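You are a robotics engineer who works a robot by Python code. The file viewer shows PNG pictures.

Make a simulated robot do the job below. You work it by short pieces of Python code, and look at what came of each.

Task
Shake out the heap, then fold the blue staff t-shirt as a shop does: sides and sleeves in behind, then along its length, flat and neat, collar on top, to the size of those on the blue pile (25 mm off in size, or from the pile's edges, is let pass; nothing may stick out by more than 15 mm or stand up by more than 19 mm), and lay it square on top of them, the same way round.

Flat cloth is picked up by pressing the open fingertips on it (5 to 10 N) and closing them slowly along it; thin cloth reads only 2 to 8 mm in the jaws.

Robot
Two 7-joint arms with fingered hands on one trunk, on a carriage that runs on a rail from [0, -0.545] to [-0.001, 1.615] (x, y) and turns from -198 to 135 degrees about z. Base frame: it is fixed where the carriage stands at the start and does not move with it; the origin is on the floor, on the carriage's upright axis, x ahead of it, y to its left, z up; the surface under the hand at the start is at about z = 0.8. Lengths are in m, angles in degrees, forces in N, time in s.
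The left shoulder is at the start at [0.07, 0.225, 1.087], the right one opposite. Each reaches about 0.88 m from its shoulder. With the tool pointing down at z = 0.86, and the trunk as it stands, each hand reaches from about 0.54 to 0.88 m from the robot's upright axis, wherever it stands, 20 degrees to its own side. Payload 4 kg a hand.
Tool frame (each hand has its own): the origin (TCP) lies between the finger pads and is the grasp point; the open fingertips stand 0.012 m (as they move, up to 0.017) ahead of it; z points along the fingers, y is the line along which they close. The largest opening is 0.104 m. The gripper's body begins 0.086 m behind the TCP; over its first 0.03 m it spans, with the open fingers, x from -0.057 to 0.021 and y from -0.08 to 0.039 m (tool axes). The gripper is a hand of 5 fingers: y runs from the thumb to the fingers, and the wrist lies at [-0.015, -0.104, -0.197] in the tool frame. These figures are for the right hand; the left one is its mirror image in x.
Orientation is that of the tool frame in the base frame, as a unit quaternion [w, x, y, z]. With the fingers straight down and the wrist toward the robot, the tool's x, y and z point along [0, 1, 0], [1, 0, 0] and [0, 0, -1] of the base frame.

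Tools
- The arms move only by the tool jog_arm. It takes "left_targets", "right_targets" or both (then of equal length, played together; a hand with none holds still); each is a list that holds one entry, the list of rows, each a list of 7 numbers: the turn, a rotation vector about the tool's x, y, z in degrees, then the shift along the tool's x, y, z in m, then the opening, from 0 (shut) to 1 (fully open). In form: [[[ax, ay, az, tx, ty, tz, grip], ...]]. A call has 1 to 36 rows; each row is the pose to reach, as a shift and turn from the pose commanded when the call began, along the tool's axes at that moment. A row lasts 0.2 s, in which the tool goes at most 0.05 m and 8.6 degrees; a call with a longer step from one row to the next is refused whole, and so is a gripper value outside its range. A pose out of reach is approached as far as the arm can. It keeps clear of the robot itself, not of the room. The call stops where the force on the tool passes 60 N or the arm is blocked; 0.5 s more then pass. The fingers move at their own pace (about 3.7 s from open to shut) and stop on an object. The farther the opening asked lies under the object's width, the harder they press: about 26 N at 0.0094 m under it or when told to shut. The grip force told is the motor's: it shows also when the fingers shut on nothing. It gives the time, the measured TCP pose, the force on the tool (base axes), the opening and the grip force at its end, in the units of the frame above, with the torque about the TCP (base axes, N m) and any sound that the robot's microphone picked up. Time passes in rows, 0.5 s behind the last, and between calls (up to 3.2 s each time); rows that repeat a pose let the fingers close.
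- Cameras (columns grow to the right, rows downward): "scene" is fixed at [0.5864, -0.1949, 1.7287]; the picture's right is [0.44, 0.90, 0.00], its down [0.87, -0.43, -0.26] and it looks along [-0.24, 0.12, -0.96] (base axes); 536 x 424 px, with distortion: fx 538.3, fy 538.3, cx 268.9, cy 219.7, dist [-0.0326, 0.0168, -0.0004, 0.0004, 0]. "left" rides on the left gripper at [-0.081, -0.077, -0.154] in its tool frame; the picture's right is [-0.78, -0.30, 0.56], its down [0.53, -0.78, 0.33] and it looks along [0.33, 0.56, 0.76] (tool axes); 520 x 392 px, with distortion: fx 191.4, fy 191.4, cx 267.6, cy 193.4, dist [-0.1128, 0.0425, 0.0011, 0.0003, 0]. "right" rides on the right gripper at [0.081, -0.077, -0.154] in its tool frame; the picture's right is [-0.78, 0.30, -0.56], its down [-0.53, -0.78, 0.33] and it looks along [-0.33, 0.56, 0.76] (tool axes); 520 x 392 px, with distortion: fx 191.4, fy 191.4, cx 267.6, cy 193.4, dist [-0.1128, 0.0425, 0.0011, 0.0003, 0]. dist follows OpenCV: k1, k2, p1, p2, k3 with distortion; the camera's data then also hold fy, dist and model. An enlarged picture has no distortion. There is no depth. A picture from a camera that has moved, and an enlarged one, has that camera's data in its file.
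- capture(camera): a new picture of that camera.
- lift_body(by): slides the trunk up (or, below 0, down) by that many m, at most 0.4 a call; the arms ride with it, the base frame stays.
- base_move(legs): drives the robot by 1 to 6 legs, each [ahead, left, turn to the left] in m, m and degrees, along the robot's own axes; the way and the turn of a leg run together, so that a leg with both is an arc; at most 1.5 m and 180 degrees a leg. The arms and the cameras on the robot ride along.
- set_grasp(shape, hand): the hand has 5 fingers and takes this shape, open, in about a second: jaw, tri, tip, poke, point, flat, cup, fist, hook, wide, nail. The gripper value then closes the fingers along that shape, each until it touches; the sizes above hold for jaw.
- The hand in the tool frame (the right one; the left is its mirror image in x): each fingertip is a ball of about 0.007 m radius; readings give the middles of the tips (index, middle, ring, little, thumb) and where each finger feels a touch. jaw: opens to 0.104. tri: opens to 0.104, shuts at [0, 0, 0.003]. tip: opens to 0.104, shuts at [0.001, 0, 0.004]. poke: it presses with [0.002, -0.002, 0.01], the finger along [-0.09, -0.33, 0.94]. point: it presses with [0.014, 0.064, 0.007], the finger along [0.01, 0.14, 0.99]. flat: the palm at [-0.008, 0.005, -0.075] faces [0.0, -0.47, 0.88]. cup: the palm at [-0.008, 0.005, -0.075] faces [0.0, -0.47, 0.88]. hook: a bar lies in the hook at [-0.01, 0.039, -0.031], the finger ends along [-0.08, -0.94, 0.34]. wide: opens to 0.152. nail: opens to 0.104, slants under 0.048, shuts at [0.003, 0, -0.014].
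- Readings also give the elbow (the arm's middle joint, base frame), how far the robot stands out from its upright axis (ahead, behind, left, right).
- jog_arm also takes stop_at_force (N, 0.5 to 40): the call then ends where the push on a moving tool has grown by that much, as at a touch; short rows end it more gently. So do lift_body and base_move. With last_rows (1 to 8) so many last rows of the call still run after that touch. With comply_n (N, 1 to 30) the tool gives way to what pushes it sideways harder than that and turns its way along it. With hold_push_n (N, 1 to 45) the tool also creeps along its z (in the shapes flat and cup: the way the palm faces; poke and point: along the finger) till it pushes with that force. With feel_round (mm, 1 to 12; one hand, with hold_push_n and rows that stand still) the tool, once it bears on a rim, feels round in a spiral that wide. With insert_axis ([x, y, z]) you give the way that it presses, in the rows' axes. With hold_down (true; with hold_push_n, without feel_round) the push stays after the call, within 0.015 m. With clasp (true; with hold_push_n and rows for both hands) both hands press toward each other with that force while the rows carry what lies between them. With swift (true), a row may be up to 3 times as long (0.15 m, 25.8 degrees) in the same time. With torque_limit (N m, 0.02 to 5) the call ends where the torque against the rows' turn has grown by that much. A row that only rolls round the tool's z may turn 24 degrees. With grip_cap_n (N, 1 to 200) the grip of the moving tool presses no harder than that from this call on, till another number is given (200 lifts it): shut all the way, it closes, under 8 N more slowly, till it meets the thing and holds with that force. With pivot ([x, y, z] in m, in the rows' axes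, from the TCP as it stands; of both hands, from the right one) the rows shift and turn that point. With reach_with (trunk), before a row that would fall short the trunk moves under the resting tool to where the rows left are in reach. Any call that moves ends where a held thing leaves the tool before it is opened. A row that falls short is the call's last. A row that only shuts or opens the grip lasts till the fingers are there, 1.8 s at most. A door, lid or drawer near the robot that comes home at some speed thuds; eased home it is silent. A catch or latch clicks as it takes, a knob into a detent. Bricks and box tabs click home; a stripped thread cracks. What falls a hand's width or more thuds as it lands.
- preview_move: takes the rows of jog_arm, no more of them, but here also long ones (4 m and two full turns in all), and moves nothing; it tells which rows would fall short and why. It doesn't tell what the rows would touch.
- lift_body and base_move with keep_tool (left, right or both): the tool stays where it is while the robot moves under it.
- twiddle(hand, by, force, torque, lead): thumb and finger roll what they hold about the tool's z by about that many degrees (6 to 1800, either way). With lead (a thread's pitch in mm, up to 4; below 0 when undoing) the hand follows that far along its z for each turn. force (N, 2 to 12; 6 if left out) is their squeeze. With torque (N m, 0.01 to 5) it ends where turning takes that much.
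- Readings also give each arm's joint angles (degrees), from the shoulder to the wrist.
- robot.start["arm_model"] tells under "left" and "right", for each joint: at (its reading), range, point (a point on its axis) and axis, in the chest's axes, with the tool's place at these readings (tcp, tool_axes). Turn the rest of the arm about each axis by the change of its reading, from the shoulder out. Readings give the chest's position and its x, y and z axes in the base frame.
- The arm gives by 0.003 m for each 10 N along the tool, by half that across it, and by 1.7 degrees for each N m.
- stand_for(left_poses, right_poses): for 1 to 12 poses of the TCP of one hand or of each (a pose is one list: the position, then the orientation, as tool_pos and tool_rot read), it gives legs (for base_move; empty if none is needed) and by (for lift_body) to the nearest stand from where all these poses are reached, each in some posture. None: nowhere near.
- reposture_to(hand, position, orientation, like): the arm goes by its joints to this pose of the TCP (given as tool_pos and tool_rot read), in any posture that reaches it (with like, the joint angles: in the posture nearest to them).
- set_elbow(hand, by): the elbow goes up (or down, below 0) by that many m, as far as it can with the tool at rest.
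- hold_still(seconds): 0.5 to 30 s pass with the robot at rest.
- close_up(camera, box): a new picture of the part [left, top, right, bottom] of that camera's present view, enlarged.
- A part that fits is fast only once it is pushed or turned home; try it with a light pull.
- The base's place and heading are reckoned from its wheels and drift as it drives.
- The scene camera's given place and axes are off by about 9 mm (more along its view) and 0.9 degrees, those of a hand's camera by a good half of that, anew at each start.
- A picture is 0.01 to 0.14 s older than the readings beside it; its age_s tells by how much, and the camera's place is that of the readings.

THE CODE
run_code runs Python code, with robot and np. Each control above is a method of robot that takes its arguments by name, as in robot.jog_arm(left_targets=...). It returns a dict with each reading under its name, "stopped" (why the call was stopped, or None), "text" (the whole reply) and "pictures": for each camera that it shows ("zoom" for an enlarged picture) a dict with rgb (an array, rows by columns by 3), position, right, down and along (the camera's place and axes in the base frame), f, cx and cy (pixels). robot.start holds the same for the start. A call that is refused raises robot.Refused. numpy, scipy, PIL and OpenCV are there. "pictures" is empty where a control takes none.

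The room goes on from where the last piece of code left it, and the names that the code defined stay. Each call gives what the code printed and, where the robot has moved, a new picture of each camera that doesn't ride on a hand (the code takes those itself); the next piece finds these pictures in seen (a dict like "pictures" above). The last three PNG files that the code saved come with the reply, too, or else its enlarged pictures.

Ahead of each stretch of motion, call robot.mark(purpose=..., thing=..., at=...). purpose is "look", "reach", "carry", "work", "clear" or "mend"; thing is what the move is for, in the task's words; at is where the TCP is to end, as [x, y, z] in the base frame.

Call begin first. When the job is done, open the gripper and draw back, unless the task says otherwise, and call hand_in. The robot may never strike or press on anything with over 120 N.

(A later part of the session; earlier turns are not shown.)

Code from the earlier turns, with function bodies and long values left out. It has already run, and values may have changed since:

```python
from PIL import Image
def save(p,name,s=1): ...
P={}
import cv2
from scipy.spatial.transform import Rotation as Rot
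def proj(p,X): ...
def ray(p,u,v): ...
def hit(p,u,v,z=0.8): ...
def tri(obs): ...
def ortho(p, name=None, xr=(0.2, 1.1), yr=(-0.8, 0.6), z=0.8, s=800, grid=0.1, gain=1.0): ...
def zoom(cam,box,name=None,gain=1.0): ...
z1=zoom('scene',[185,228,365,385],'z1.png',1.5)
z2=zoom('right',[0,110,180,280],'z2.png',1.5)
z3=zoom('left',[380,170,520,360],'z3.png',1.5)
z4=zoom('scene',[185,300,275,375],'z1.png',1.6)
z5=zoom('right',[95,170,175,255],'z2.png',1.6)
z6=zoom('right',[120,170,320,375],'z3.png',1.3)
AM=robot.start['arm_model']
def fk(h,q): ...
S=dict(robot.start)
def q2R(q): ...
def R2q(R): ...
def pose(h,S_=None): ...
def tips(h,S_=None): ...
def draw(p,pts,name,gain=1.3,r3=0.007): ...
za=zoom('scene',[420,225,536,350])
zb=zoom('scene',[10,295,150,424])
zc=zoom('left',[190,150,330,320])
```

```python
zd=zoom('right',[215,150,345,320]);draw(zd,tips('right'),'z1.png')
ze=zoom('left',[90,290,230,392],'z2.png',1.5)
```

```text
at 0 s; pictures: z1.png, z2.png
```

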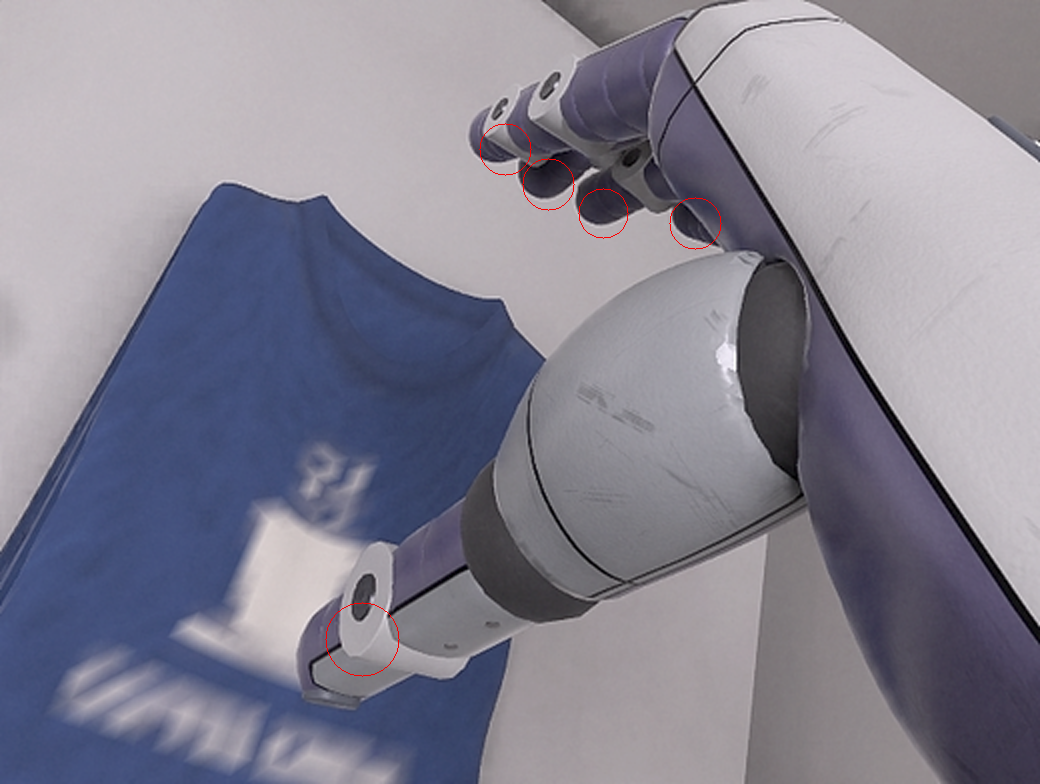

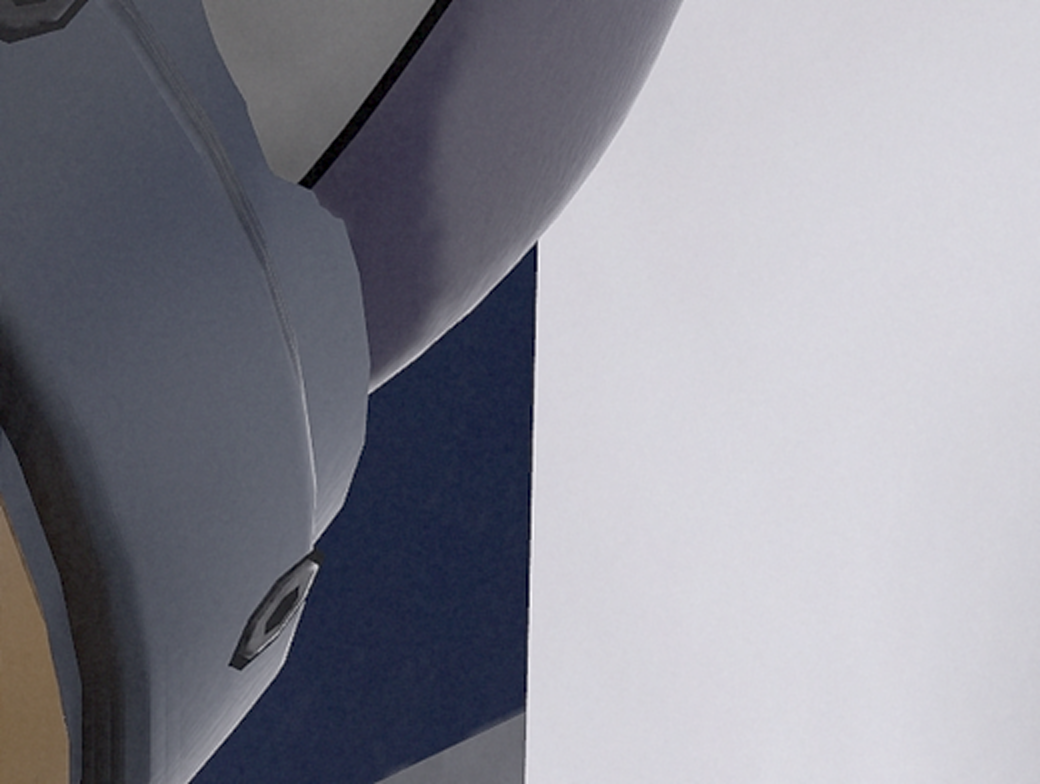

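```python
from scipy.optimize import least_squares
CAL={c:np.zeros(6) for c in('scene','left','right')}
def fixp(p,cam=None,cal=None):
    cam=cam or p['cam']; c=(cal or CAL)[cam]
    raw=p.get('raw',p)
    B=np.stack([raw['right'],raw['down'],raw['along']],1)
    B2=B@Rot.from_rotvec(c[3:]).as_matrix()
    q=dict(raw); q.update(position=raw['position']+B@c[:3],right=B2[:,0],down=B2[:,1],along=B2[:,2],raw=raw,cam=cam)
    return q
for p,c in [(z1,'scene'),(z4,'scene'),(za,'scene'),(zb,'scene'),(z2,'right'),(z5,'right'),(z6,'right'),(zd,'right'),(z3,'left'),(zc,'left'),(ze,'left')]: p['cam']=c
for c in P: P[c]['cam']=c
tl,tr=tips('left'),tips('right')
KN=[] # (pic,u,v,X,sigma_m)
for p,u,v,X in [(za,347,158,tl[4]),(za,640,718,tl[0]),(zb,408,107,tr[4]),(zb,695,770,tr[0]),
  (zc,497,163,tl[0]),(zc,452,198,tl[1]),(zc,396,221,tl[2]),(zc,638,655,tl[4]),
  (zd,495,137,tr[0]),(zd,544,174,tr[1]),(zd,601,199,tr[2]),(zd,335,660,tr[4])]:
    KN.append((p,u/2,v/2,X,0.0015))
TR=[] # tracks: (obs, z or None)
for a,b in [((240,133),(412,682)),((335,142),(372,598)),((912,513),(412,100)),((575,450),(507,312))]:
    TR.append(([(z4,a[0]/2,a[1]/2),(z5,b[0]/2,b[1]/2)],None))
TR.append(([(z1,560/2,68/2),(z2,25/2,550/2)],None))
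TR.append(([(z1,903/2,236/2),(z3,357/2,510/2)],None))
TR.append(([(z1,938/2,357/2),(z3,308/2,400/2)],None))
TR.append(([(z1,750/2,215/2),(z3,650/2,545/2),(z2,78/2,260/2)],None))
# table edges: (pic,u,v,name)
ED=[(P['scene'],37/2,570/2,'near'),(P['scene'],365/2,417/2,'near'),(P['scene'],625/2,303/2,'near'),(P['scene'],1035/2,118/2,'near'),
    (z6,2/2,748/2,'near'),(z6,205/2,783/2,'near'),
    (P['left'],457/2,332/2,'far'),(P['left'],878/2,1/2,'far'),(P['right'],195/2,1/2,'far'),(P['right'],595/2,318/2,'far')]
ZT=[0.8,0.02]
def ba(verbose=True):
    global CAL,EDG
    cams=list(CAL)
    X0=[tri([(fixp(p),u,v) for p,u,v in o])[0] for o,z in TR]
    def res(x):
        cal={c:x[6*i:6*i+6] for i,c in enumerate(cams)}
        r=[]
        r+=list(cal['scene']/[.006,.006,.015,.01,.01,.01])
        for c in('left','right'): r+=list(cal[c]/[.003,.003,.005,.006,.006,.006])
        zt,xn,xf=x[18:21]; r.append((zt-ZT[0])/ZT[1])
        for p,u,v,X,s in KN:
            q=fixp(p,None,cal); r+=list((proj(q,X)-[u,v])/q['f']*((X-q['position'])@q['along'])/s)
        for i,(o,z) in enumerate(TR):
            X=x[21+3*i:24+3*i]
            for p,u,v in o:
                q=fixp(p,None,cal); r+=list((proj(q,X)-[u,v])/q['f']*((X-q['position'])@q['along'])/0.001)
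            if z is not None: r.append((X[2]-zt-z[0])/z[1])
        for p,u,v,n in ED:
            X=hit(fixp(p,None,cal),u,v,zt); r.append((X[0]-(xn if n=='near' else xf))/0.003)
        return np.nan_to_num(np.array(r))
    x0=np.concatenate([CAL[c] for c in cams]+[[ZT[0],.275,1.03]]+X0)
    s=least_squares(res,x0,loss='soft_l1',x_scale=0.01)
    CAL={c:s.x[6*i:6*i+6] for i,c in enumerate(cams)}; EDG=s.x[18:21]
    if verbose:
        for c in cams: print(c,(CAL[c][:3]*1000).round(1),np.degrees(CAL[c][3:]).round(2))
        print('table',EDG.round(4),'rms',np.sqrt(np.mean(s.fun**2)).round(2),'max',abs(s.fun).max().round(1)); print(s.x[21:].reshape(-1,3).round(3))
ba()
print('pile', tri([(fixp(zb),690/2,143/2),(fixp(z6),408/2,455/2)]),tri([(fixp(zb),612/2,355/2),(fixp(z6),480/2,428/2)]))
```

```text
scene [ -8.6  -3.3 -21.7] [ 0.05  0.67 -0.39]
left [ 1.1 -3.8  0.8] [-0.09  0.73 -0.27]
right [3.3 2.2 9. ] [-0.06 -0.22  0.06]
table [0.8017 0.2717 1.0235] rms 0.62 max 2.1
[[ 0.46  -0.253  0.822]
 [ 0.47  -0.24   0.845]
 [ 0.558 -0.187  0.878]
 [ 0.529 -0.227  0.87 ]
 [ 0.404 -0.081  0.818]
 [ 0.503 -0.001  0.802]
 [ 0.543 -0.01   0.801]
 [ 0.484 -0.059  0.891]]
pile (array([ 0.42627189, -0.37853562,  0.98252831]), [np.float64(0.0030956655050847254), np.float64(0.0030956655050847818)]) (array([ 0.44896008, -0.42759055,  0.9057255 ]), [np.float64(0.0004348211543869292), np.float64(0.00043482115438683806)])
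at 0 s; pictures: none, as the robot has not moved
```

```python
from scipy.spatial.transform import Slerp
RD=np.array([[0,1,0],[1,0,0],[0,0,-1.]])  # fingers down, wrist to robot
def ori(yaw=0,pitch=0,roll=0):
    # yaw about base z; pitch>0 swings fingers forward (toward tool y); roll about tool y
    return Rot.from_euler('z',yaw,degrees=True).as_matrix()@Rot.from_euler('y',-pitch,degrees=True).as_matrix()@Rot.from_euler('x',roll,degrees=True).as_matrix()@RD
def ang(A,B): return np.degrees(Rot.from_matrix(A.T@B).magnitude())
CMD={h:pose(h) for h in('left','right')}; GR={'left':1.0,'right':1.0}
def upd(r,show=True):
    for k,v in r.items():
        if k not in('pictures',): S[k]=v
    if show:
        print('t',S['clock'],'stopped',r.get('stopped'),'base',S['robot x, y, heading'],'chest z',S['chest position'][2])
        for h in('left','right'):
            print(' ',h,S[h+'_tool_pos'],'F',S[h+'_force'],'gap',S[h+'_finger_gap'],'gf',S[h+'_grasp_force'],'q',S[h+'_joint angles'])
def resync(hs=('left','right')):
    for h in hs: CMD[h]=pose(h)
def dense(ways,v=0.04,w=7.0,smooth=1,nmin=None,ease=True):
    # ways: {hand:[(pos,R,grip),...]} same length; returns {hand:[(p,R,g)]} per row
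    hs=list(ways); n=len(ways[hs[0]]); K={}
    for h in hs:
        p,R=CMD[h]; g=GR[h]; K[h]=[(p,R,g)]
        for a in ways[h]:
            p=np.array(a[0],float) if a[0] is not None else p; R=a[1] if a[1] is not None else R; g=a[2] if len(a)>2 and a[2] is not None else g
            K[h].append((p,R,g))
    d=[max(max(np.linalg.norm(K[h][i+1][0]-K[h][i][0])/v,ang(K[h][i][1],K[h][i+1][1])/w,abs(K[h][i+1][2]-K[h][i][2])/0.07) for h in hs)+1e-6 for i in range(n)]
    T=np.concatenate([[0],np.cumsum(d)]); N=max(int(np.ceil(T[-1]-1e-4)),nmin or 1)
    u=np.arange(1,N+1)/N
    if ease and N>=4:
        N+=2; sp=np.ones(N); sp[0]=sp[-1]=0.35; sp[1]=sp[-2]=0.7; u=np.cumsum(sp)/sp.sum()
    ts=np.minimum(u*T[-1],T[-1]); out={}
    for h in hs:
        Pp=np.array([k[0] for k in K[h]]); ps=np.stack([np.interp(ts,T,Pp[:,j]) for j in range(3)],1)
        for _ in range(smooth if n>1 else 0):
            e=np.vstack([Pp[:1],ps]); ps[:-1]=0.25*e[:-2]+0.5*e[1:-1]+0.25*e[2:]
        Rs=Slerp(T,Rot.from_matrix([k[1] for k in K[h]]))(ts).as_matrix()
        gs=np.interp(ts,T,[k[2] for k in K[h]])
        out[h]=list(zip(ps,Rs,gs))
    return out
def torows(h,seq):
    p0,R0=CMD[h]
    return [[*np.degrees(Rot.from_matrix(R0.T@R).as_rotvec()).round(3).tolist(),*(R0.T@(np.array(p)-p0)).round(5).tolist(),float(np.clip(g,0,1))] for p,R,g in seq]
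def play(seqs,show=True,**kw):
    n=len(next(iter(seqs.values()))); r=None
    nch=int(np.ceil(n/36)); step=int(np.ceil(n/nch))
    for i in range(0,n,step):
        part={h:s[i:i+step] for h,s in seqs.items()}
        r=robot.jog_arm(**{h+'_targets':[torows(h,s)] for h,s in part.items()},**kw)
        upd(r,False); bad=False
        for h,s in part.items():
            p,R=pose(h); GR[h]=s[-1][2]
            if r['stopped'] or 'hold_push_n' in kw or np.linalg.norm(p-s[-1][0])>0.008 or ang(R,s[-1][1])>3:
                if not('hold_push_n' in kw): print('  off',h,(p-s[-1][0]).round(4),round(ang(R,s[-1][1]),1)); bad=True
                CMD[h]=(p,R)
            else: CMD[h]=(np.array(s[-1][0]),s[-1][1])
        if bad: break
    upd(r,show); return r
def go(left=None,right=None,v=0.04,w=7.0,smooth=1,nmin=None,ease=True,hold=0,**kw):
    ways={h:x for h,x in(('left',left),('right',right)) if x}
    d=dense(ways,v,w,smooth,nmin,ease)
    for h in d: d[h]+= [d[h][-1]]*hold
    return play(d,**kw)
def prev(left=None,right=None):
    ways={h:x for h,x in(('left',left),('right',right)) if x}
    d=dense(ways,0.08,14,0,None,False)
    r=robot.preview_move(**{h+'_targets':[torows(h,s)] for h,s in d.items()}); print(r['text'])
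def cap(c):
    return fixp(robot.capture(camera=c)['pictures'][c],c)
def zm(cam,box,name=None,gain=1.4):
    return fixp(zoom(cam,box,name,gain),cam)
def show(p,name,gain=1.3):
    im=(255*(p['rgb']/255.)**(1/gain)).astype(np.uint8)
    Image.fromarray(cv2.resize(im,None,fx=2,fy=2,interpolation=cv2.INTER_CUBIC)).save(name)
def body(by,**kw):
    r=robot.lift_body(by=by,**kw); upd(r); resync(); return r
def drive(legs,**kw):
    r=robot.base_move(legs=legs,**kw); upd(r); resync(); return r
for yaw in(0,30,60,80):
    print(yaw); prev(right=[([0.475,-0.25,0.92],ori(yaw),0.6),([0.475,-0.25,0.815],None,None)])
ortho(fixp(z4),'o1.png',xr=(0.40,0.60),yr=(-0.33,-0.13),z=0.835,s=4000,grid=0.02,gain=1.6)
```

```text
0
every row is in reach
right fingertips at the last pose, as now bent (base frame): [[0.533, -0.244, 0.812], [0.534, -0.261, 0.811], [0.534, -0.278, 0.815], [0.532, -0.293, 0.834], [0.416, -0.25, 0.813]]
30
every row is in reach
right fingertips at the last pose, as now bent (base frame): [[0.522, -0.216, 0.812], [0.532, -0.23, 0.811], [0.54, -0.245, 0.815], [0.546, -0.259, 0.834], [0.424, -0.279, 0.813]]
60
every row is in reach
right fingertips at the last pose, as now bent (base frame): [[0.499, -0.197, 0.812], [0.514, -0.204, 0.811], [0.529, -0.213, 0.815], [0.541, -0.222, 0.834], [0.446, -0.301, 0.813]]
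80
every row is in reach
right fingertips at the last pose, as now bent (base frame): [[0.479, -0.192, 0.812], [0.496, -0.194, 0.811], [0.513, -0.197, 0.815], [0.527, -0.201, 0.834], [0.465, -0.308, 0.813]]
at 0 s; pictures: scene, o1.png
```

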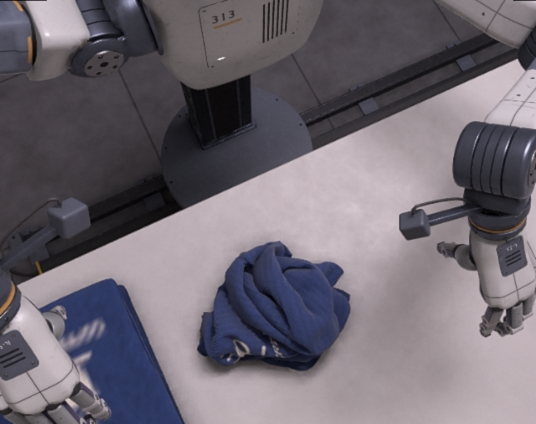

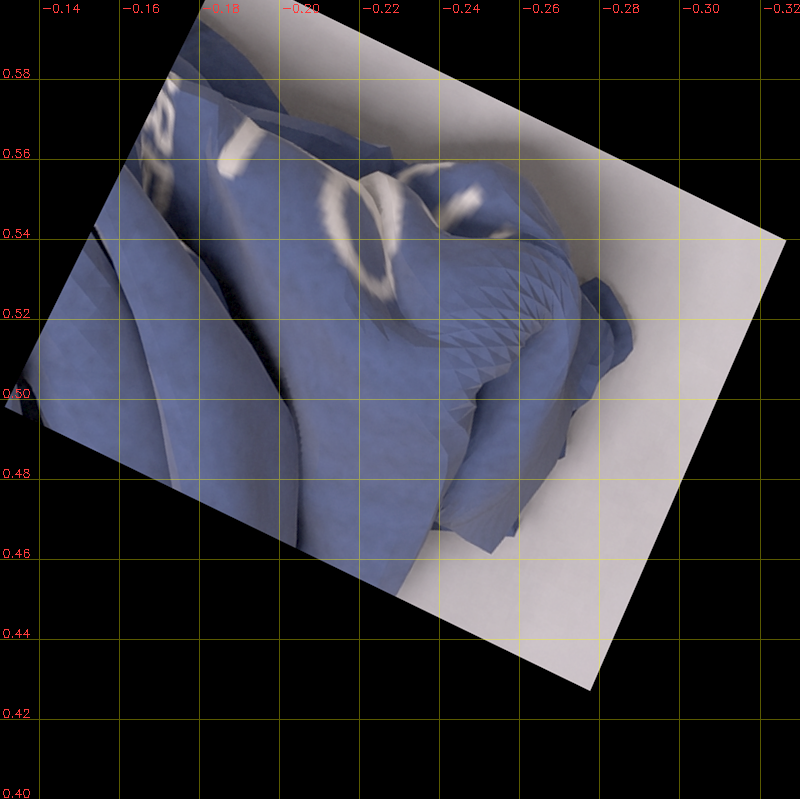

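```python
robot.mark(purpose='reach',thing='blue staff t-shirt (collar)',at=[0.474,-0.256,0.815])
r=go(right=[([0.474,-0.265,1.0],ori(55),0.6),([0.474,-0.256,0.91],ori(62),0.45)])
print(r['text'])
pr=cap('right');show(pr,'a.png')
zr=zm('right',[150,130,370,330],'b.png')
```

```text
t 3.1 stopped None base [-0.0002, -0.0032, -0.0] chest z 1.0871
  left [0.6125, 0.0795, 1.0552] F [0.0, -0.2, 0.1] gap 0.1037 gf 0.0 q [93.8, 25.7, -66.5, 92.3, 60.5, -97.8, 58.4]
  right [0.4736, -0.2562, 0.91] F [-0.1, 0.0, 0.1] gap 0.045 gf 0.1 q [-41.9, 114.1, 35.4, 114.6, 124.0, -42.3, -35.6]
clock: 3.1
left_tool_pos: [0.6125, 0.0795, 1.0552]
left_tool_rot: [-0.001, 0.707, 0.708, -0.001]
left_force: [0.0, -0.2, 0.1]
left_torque: [0.03, 0.01, 0.02]
left_finger_gap: 0.1037
left_grasp_force: 0.0
left_shape: jaw
left_fingertips: [[-0.0061, 0.0578, 0.0031], [0.0108, 0.0587, 0.004], [0.0278, 0.06, -0.0005], [0.0427, 0.0569, -0.0186], [0.0002, -0.0583, 0.0022]]
left_joint angles: [93.8, 25.7, -66.5, 92.3, 60.5, -97.8, 58.4]
left_elbow: [0.383, 0.356, 1.116]
right_tool_pos: [0.4736, -0.2562, 0.91]
right_tool_rot: [0.0, 0.242, 0.97, -0.001]
right_force: [-0.1, 0.0, 0.1]
right_torque: [0.0, -0.02, 0.0]
right_finger_gap: 0.045
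right_grasp_force: 0.1
right_shape: jaw
right_fingertips: [[0.006, 0.0291, 0.0039], [-0.011, 0.0307, 0.0039], [-0.028, 0.0308, 0.0005], [-0.0434, 0.0334, -0.0118], [-0.0003, -0.0293, 0.0032]]
right_joint angles: [-41.9, 114.1, 35.4, 114.6, 124.0, -42.3, -35.6]
right_elbow: [0.182, -0.531, 1.187]
right joints allow a turn about the tool's z of: [30.0, -160.0]
trunk travel left (down, up): [-0.582, 0.358]
robot x, y, heading: [-0.0002, -0.0032, -0.0]
stands out: [0.69, 0.23, 1.84, 0.76]
chest position: [-0.0001, 0.0, 1.0871]
chest axes: [[1.0, 0.0, 0.0001], [0.0, 1.0, 0.0], [-0.0001, 0.0, 1.0]]
at 3 s; pictures: scene, a.png, b.png
```

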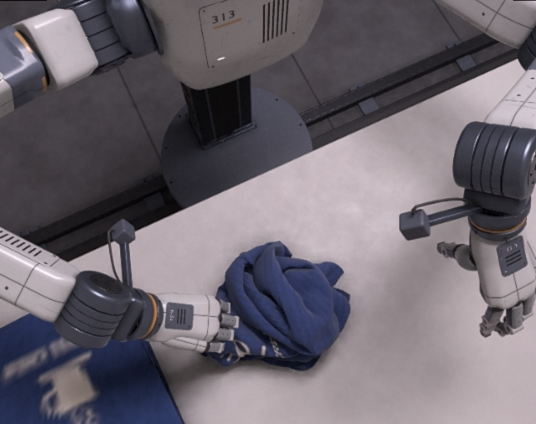

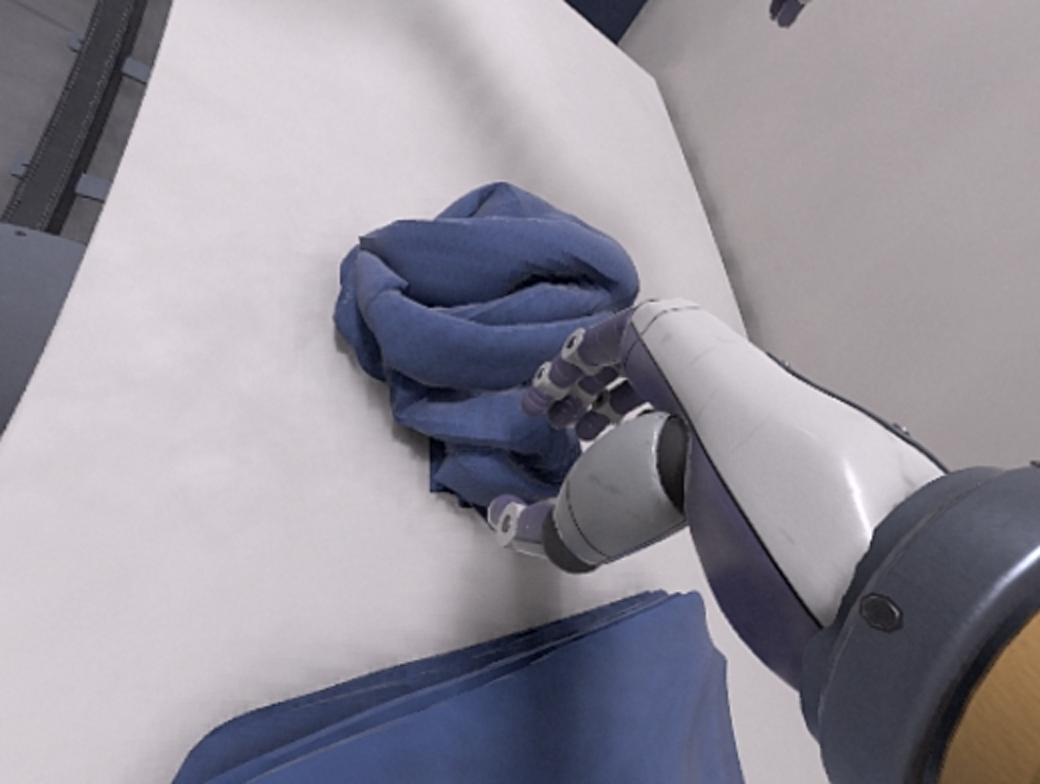

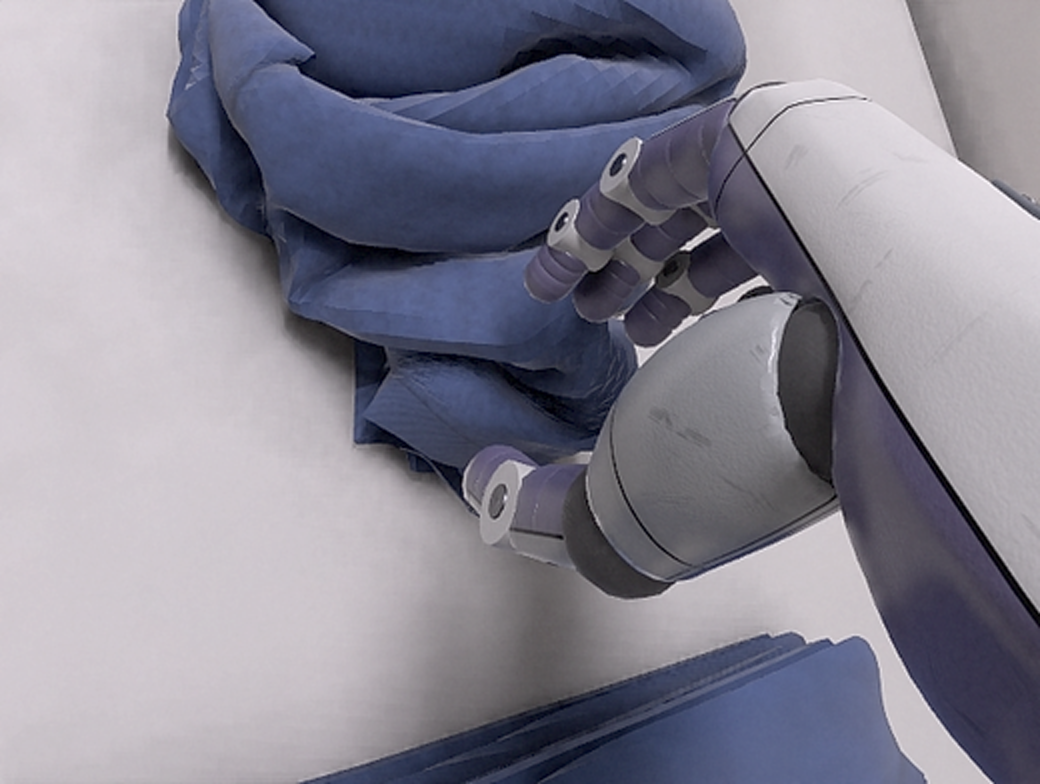

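```python
zr2=zm('right',[205,195,295,275],'a.png',1.8)
zr3=zm('right',[70,280,380,392],'b.png',1.4)
zs1=zm('scene',[0,270,200,424],'c.png',1.4)
for a,b in [((240,133),(365,420)),((335,142),(388,352))]:
    print(tri([(fixp(z4),a[0]/2,a[1]/2),(zr,b[0]/2,b[1]/2)]))
```

```text
(array([ 0.46021567, -0.25442675,  0.82251497]), [np.float64(0.0008566673225777264), np.float64(0.0008566673225777592)])
(array([ 0.46703841, -0.237379  ,  0.83226988]), [np.float64(0.00376444421267321), np.float64(0.0037644442126731573)])
at 3 s; pictures: a.png, b.png, c.png
```

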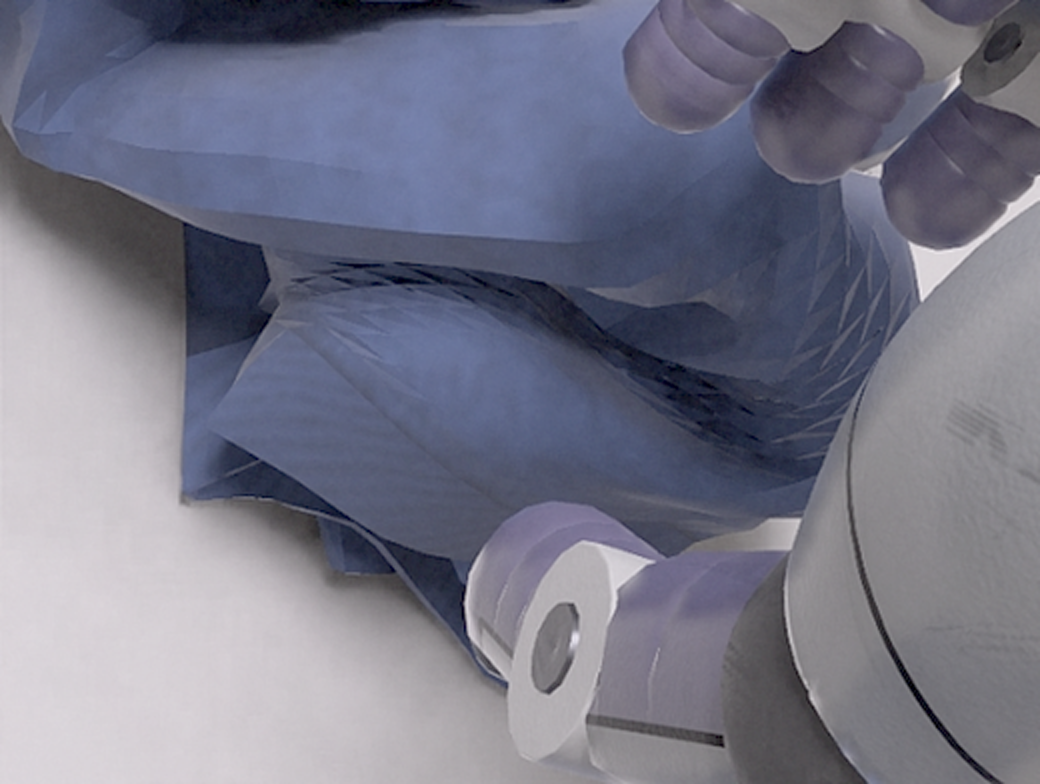

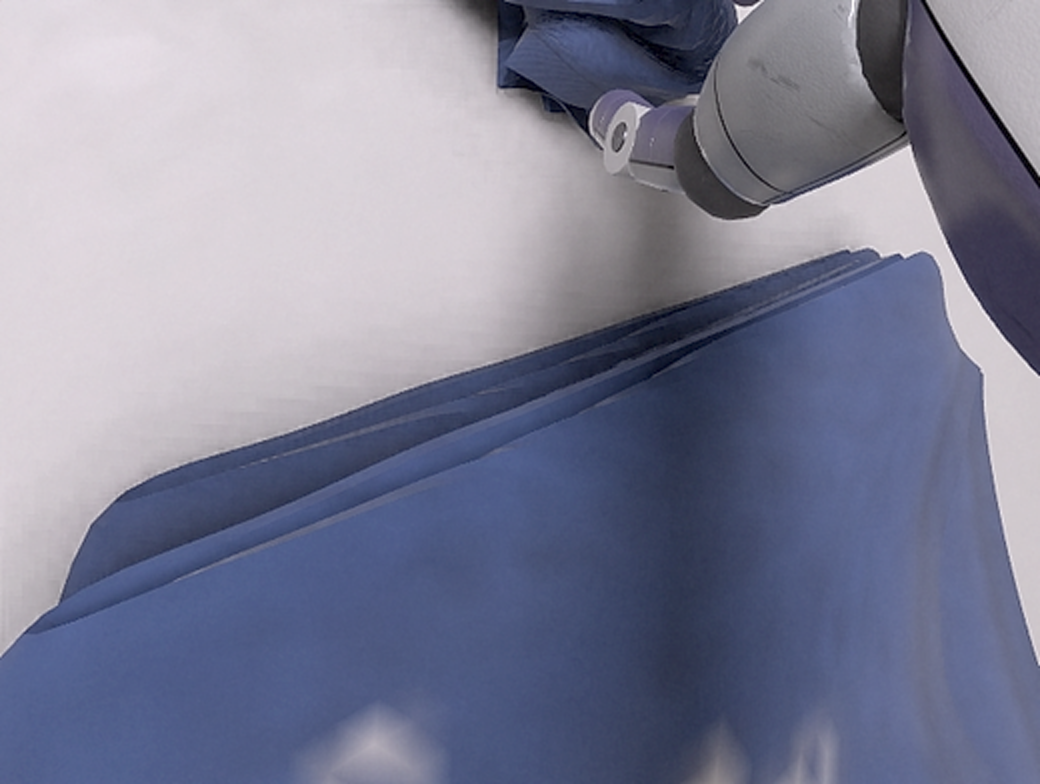

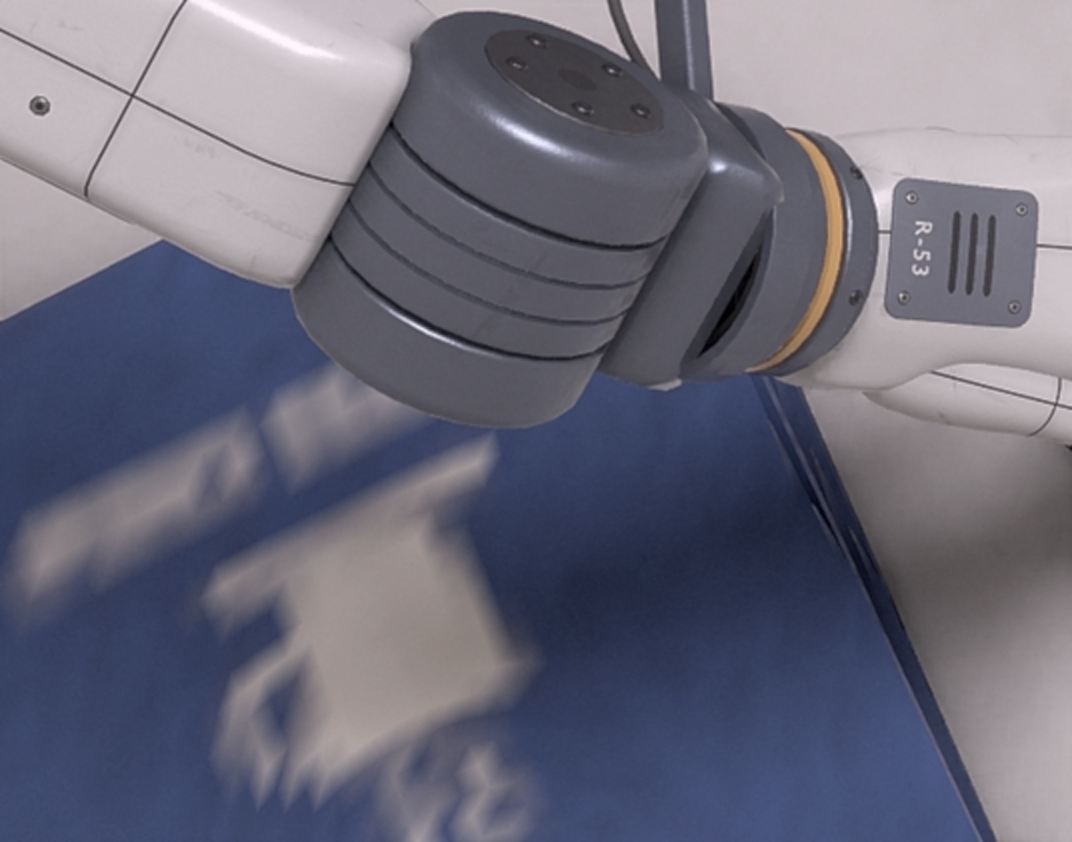

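```python
robot.mark(purpose='reach',thing='blue staff t-shirt (collar)',at=[0.476,-0.263,0.83])
r=go(right=[([0.476,-0.263,0.88],ori(64),0.33),([0.476,-0.263,0.83],None,0.33)],v=0.02)
def grip(gl=None,gr=None,n=1,**kw):
    seq={h:[(CMD[h][0],CMD[h][1],g)]*n for h,g in(('left',gl),('right',gr)) if g is not None}
    return play(seq,**kw)
zr2=zm('right',[190,170,320,290],'a.png',1.6)
r=grip(gr=0,n=2)
print([l for l in r['text'].split('\n') if 'right' in l])
zr2=zm('right',[190,170,320,290],'b.png',1.6)
```

```text
t 5.1 stopped None base [-0.0002, -0.0032, -0.0] chest z 1.0871
  left [0.6124, 0.0796, 1.0552] F [-0.1, -0.1, 0.1] gap 0.1037 gf 0.1 q [93.8, 25.7, -66.5, 92.3, 60.5, -97.8, 58.4]
  right [0.4765, -0.2624, 0.8307] F [0.1, 0.1, 2.7] gap 0.0343 gf 0.0 q [-54.6, 115.0, 35.1, 111.9, 123.8, -33.4, -44.8]
t 7.2 stopped None base [-0.0002, -0.0032, -0.0] chest z 1.0871
  left [0.6125, 0.0797, 1.0552] F [-0.1, 0.1, 0.2] gap 0.1037 gf 0.1 q [93.8, 25.7, -66.5, 92.3, 60.5, -97.8, 58.4]
  right [0.4762, -0.2625, 0.8303] F [0.4, 0.6, 1.0] gap 0.0 gf 26.1 q [-54.5, 115.1, 35.1, 111.9, 123.7, -33.5, -44.8]
['right_tool_pos: [0.4762, -0.2625, 0.8303]', 'right_tool_rot: [0.001, 0.223, 0.975, -0.001]', 'right_force: [0.4, 0.6, 1.0]', 'right_mean force: [0.25, 0.42, 1.68]', 'right_torque: [0.03, -0.02, 0.03]', 'right_finger_gap: 0.0', 'right_grasp_force: 26.1', 'right_shape: jaw', 'right_fingertips: [[0.0057, 0.0024, 0.0038], [-0.0108, -0.0001, 0.0052], [-0.0265, -0.0008, 0.0], [-0.0436, 0.0017, -0.0118], [-0.0013, -0.0034, 0.0025]]', 'right_joint angles: [-54.5, 115.1, 35.1, 111.9, 123.7, -33.5, -44.8]', 'right_elbow: [0.205, -0.528, 1.163]', "right joints allow a turn about the tool's z of: [10.0, -110.0]"]
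at 7 s; pictures: scene, a.png, b.png
```

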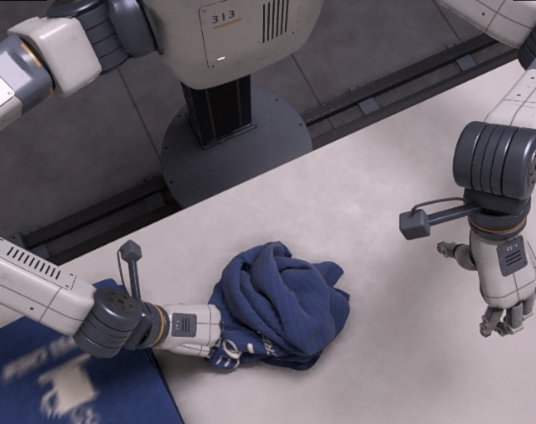

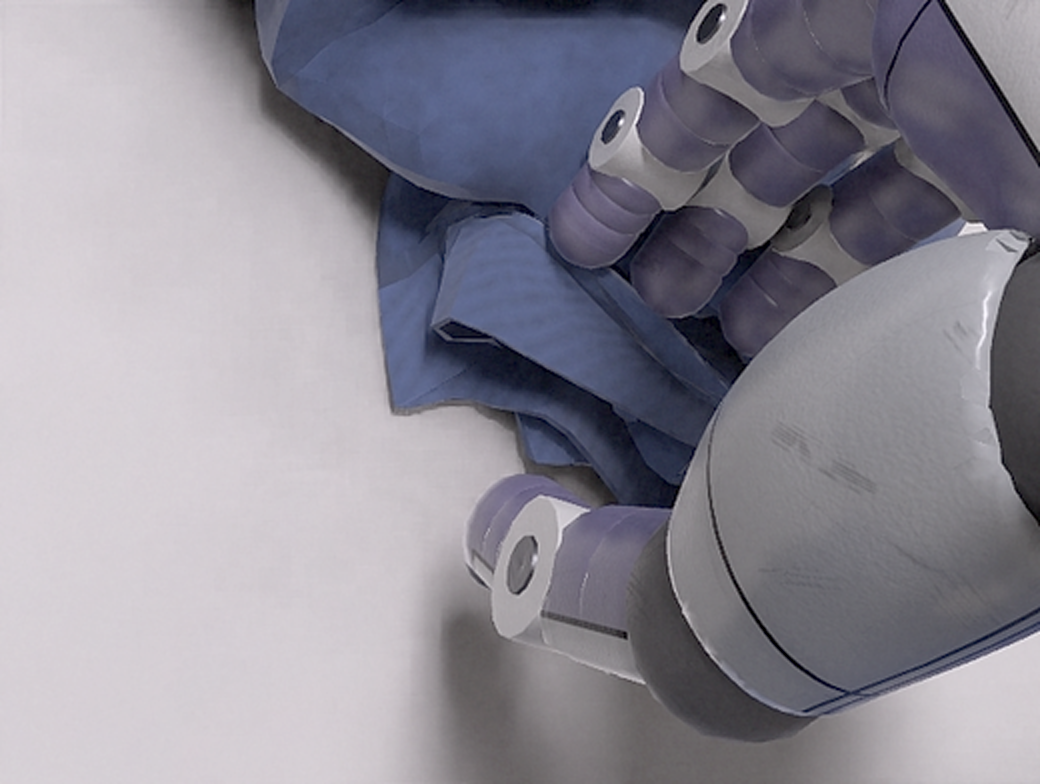

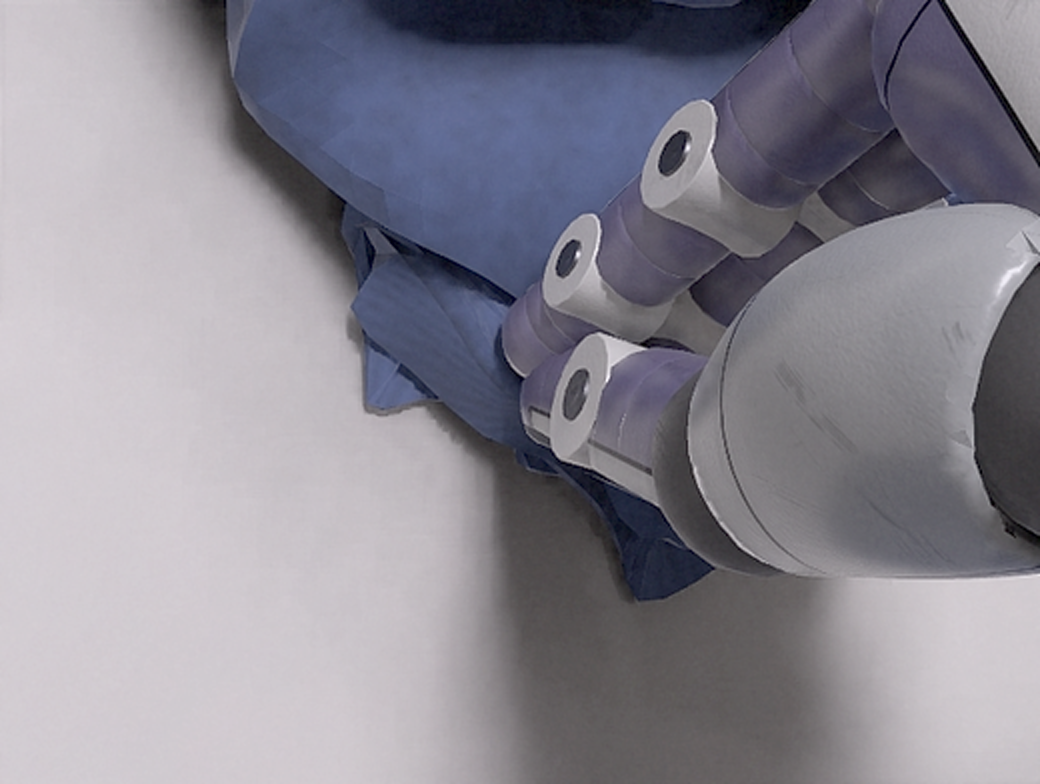

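```python
robot.mark(purpose='mend',thing='blue staff t-shirt (collar)',at=[0.48,-0.257,0.815])
r=go(right=[([0.478,-0.26,0.85],None,0.2),([0.48,-0.257,0.845],None,0.45)],ease=False)
r=go(right=[([0.48,-0.257,0.805],None,0.45)],v=0.01,ease=False,stop_at_force=6)
zr2=zm('right',[190,170,320,290],'a.png',1.6)
def pinch(hs,F=7,n=8,g1=0.0):
    seq={h:[(CMD[h][0],CMD[h][1],GR[h])]*1+[(CMD[h][0],CMD[h][1],GR[h]+(g1-GR[h])*(i+1)/n) for i in range(n)]+[(CMD[h][0],CMD[h][1],g1)]*2 for h in hs}
    r=play(seq,hold_push_n=F)
    print([l for l in r['text'].split('\n') if 'touch' in l or 'tips' in l and any(h in l for h in hs)])
    return r
r=pinch(['right'])
zr2=zm('right',[190,170,320,290],'b.png',1.6)
```

```text
t 9.4 stopped None base [-0.0002, -0.0032, -0.0] chest z 1.0871
  left [0.6126, 0.0795, 1.0552] F [-0.1, 0.0, 0.2] gap 0.1037 gf 0.1 q [93.8, 25.7, -66.5, 92.3, 60.5, -97.8, 58.3]
  right [0.4801, -0.2567, 0.8455] F [-0.6, -0.5, -0.1] gap 0.0458 gf 0.1 q [-52.9, 116.0, 35.7, 111.9, 124.3, -34.8, -43.1]
  off right [0.0004 0.0011 0.0184] 0.7
t 11.4 stopped stopped in row 4 (right hand): the force on the tool changed by as much as was asked; the commanded pose now lies on the row's line, as far along as the tool got base [-0.0002, -0.0032, -0.0] chest z 1.0872
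  left [0.6121, 0.0797, 1.0553] F [0.0, 0.1, 0.0] gap 0.1037 gf 0.0 q [93.8, 25.8, -66.5, 92.3, 60.5, -97.8, 58.4]
  right [0.4804, -0.2559, 0.8234] F [-0.9, -0.7, 3.8] gap 0.0465 gf 0.1 q [-56.8, 116.2, 35.9, 111.4, 124.0, -31.5, -45.1]
t 15.6 stopped None base [-0.0002, -0.0032, -0.0] chest z 1.0872
  left [0.6117, 0.0802, 1.0556] F [0.2, 0.4, 0.2] gap 0.1037 gf 0.0 q [93.8, 25.7, -66.5, 92.3, 60.5, -97.8, 58.4]
  right [0.4807, -0.2549, 0.8176] F [-0.7, 1.2, 7.9] gap 0.0096 gf 26.1 q [-57.9, 116.5, 36.1, 111.1, 124.0, -30.5, -45.7]
['right_fingertips: [[0.0054, 0.0116, 0.0032], [-0.0109, 0.0123, 0.0036], [-0.0283, 0.0113, 0.0012], [-0.0428, 0.0106, -0.0119], [0.0005, -0.0036, -0.0003]]']
at 16 s; pictures: scene, a.png, b.png
```

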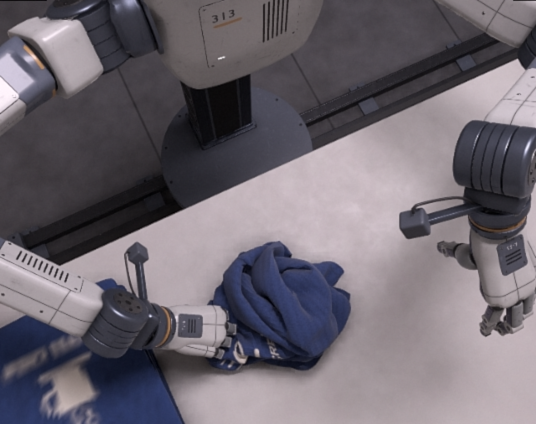

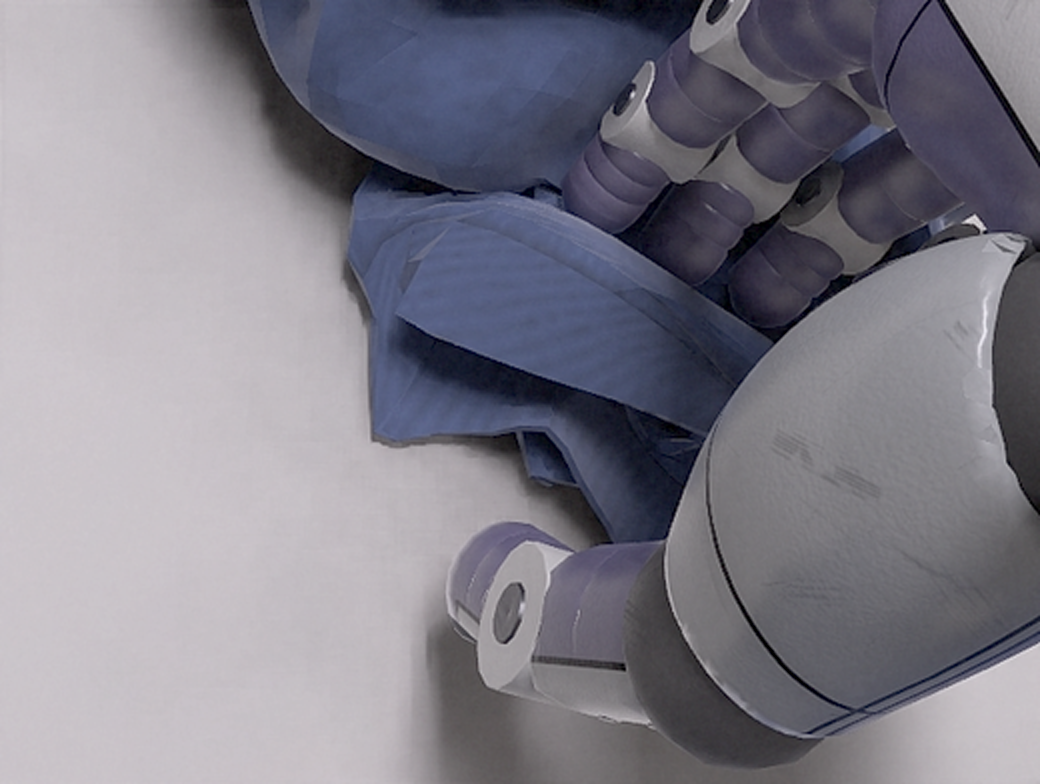

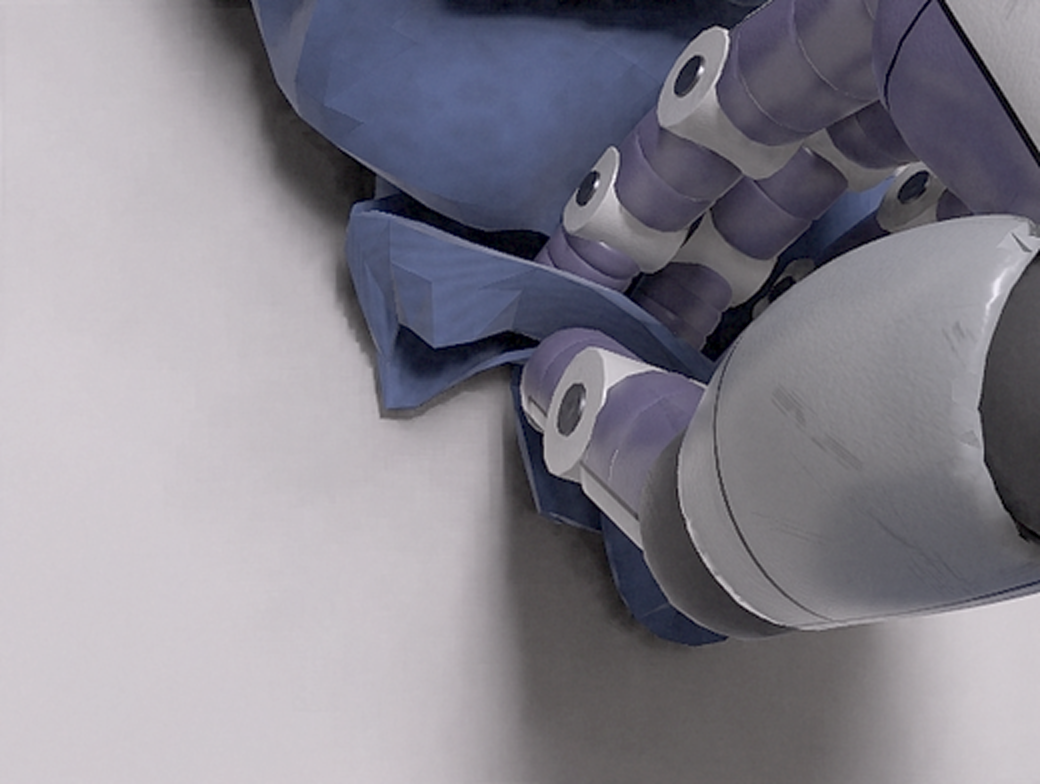

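```python
Lw=[([0.52,0.22,1.08],ori(0,0,-35),1.0),([0.42,0.27,1.08],ori(0,0,-70),1.0)]
Rw=[([0.48,-0.19,1.03],ori(50,10),0),([0.50,-0.04,1.30],ori(30,50),0)]
prev(left=Lw,right=Rw)
```

```text
every row is in reach
left fingertips at the last pose, as now bent (base frame): [[0.478, 0.265, 1.084], [0.479, 0.27, 1.068], [0.48, 0.28, 1.053], [0.477, 0.303, 1.046], [0.361, 0.268, 1.079]]
right fingertips at the last pose, as now bent (base frame): [[0.511, -0.027, 1.301], [0.521, -0.044, 1.303], [0.526, -0.06, 1.302], [0.525, -0.078, 1.31], [0.503, -0.039, 1.293]]
at 16 s; pictures: scene
```

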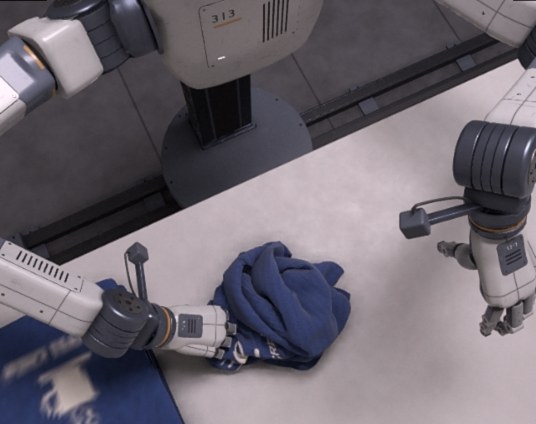

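```python
robot.mark(purpose='work',thing='blue staff t-shirt (lift and shake out the heap)',at=[0.50,-0.04,1.60])
r=go(left=Lw,right=Rw,v=0.035)
print(S['left_elbow'],S['right_elbow'])
if not r['stopped'] and S['right_finger_gap']>0.001:
    body(0.32)
pl=cap('left');show(pl,'a.png');pr=cap('right');show(pr,'b.png')
```

```text
t 20.4 stopped None base [-0.0002, -0.0032, -0.0] chest z 1.0869
  left [0.4202, 0.2704, 1.0799] F [0.4, 1.6, 2.8] gap 0.1037 gf 0.0 q [61.2, 105.6, -57.6, 124.6, 160.3, -33.2, 11.4]
  right [0.506, -0.0392, 1.2951] F [-0.5, 0.0, -0.7] gap 0.0057 gf 25.8 q [-14.6, 140.4, 54.1, 119.4, 56.8, -29.4, 90.5]
[0.009, 0.557, 1.133] [0.15, -0.429, 1.347]
t 24.9 stopped None base [-0.0002, -0.0032, -0.0] chest z 1.4076
  left [0.4208, 0.27, 1.3991] F [0.4, 1.9, 2.9] gap 0.1037 gf 0.0 q [62.5, 105.3, -58.8, 124.5, 159.4, -33.3, 12.1]
  right [0.5066, -0.0397, 1.6145] F [-0.5, -0.5, -1.3] gap 0.0057 gf 26.5 q [-14.7, 140.3, 54.0, 119.6, 56.4, -29.3, 90.7]
at 26 s; pictures: scene, a.png, b.png
```

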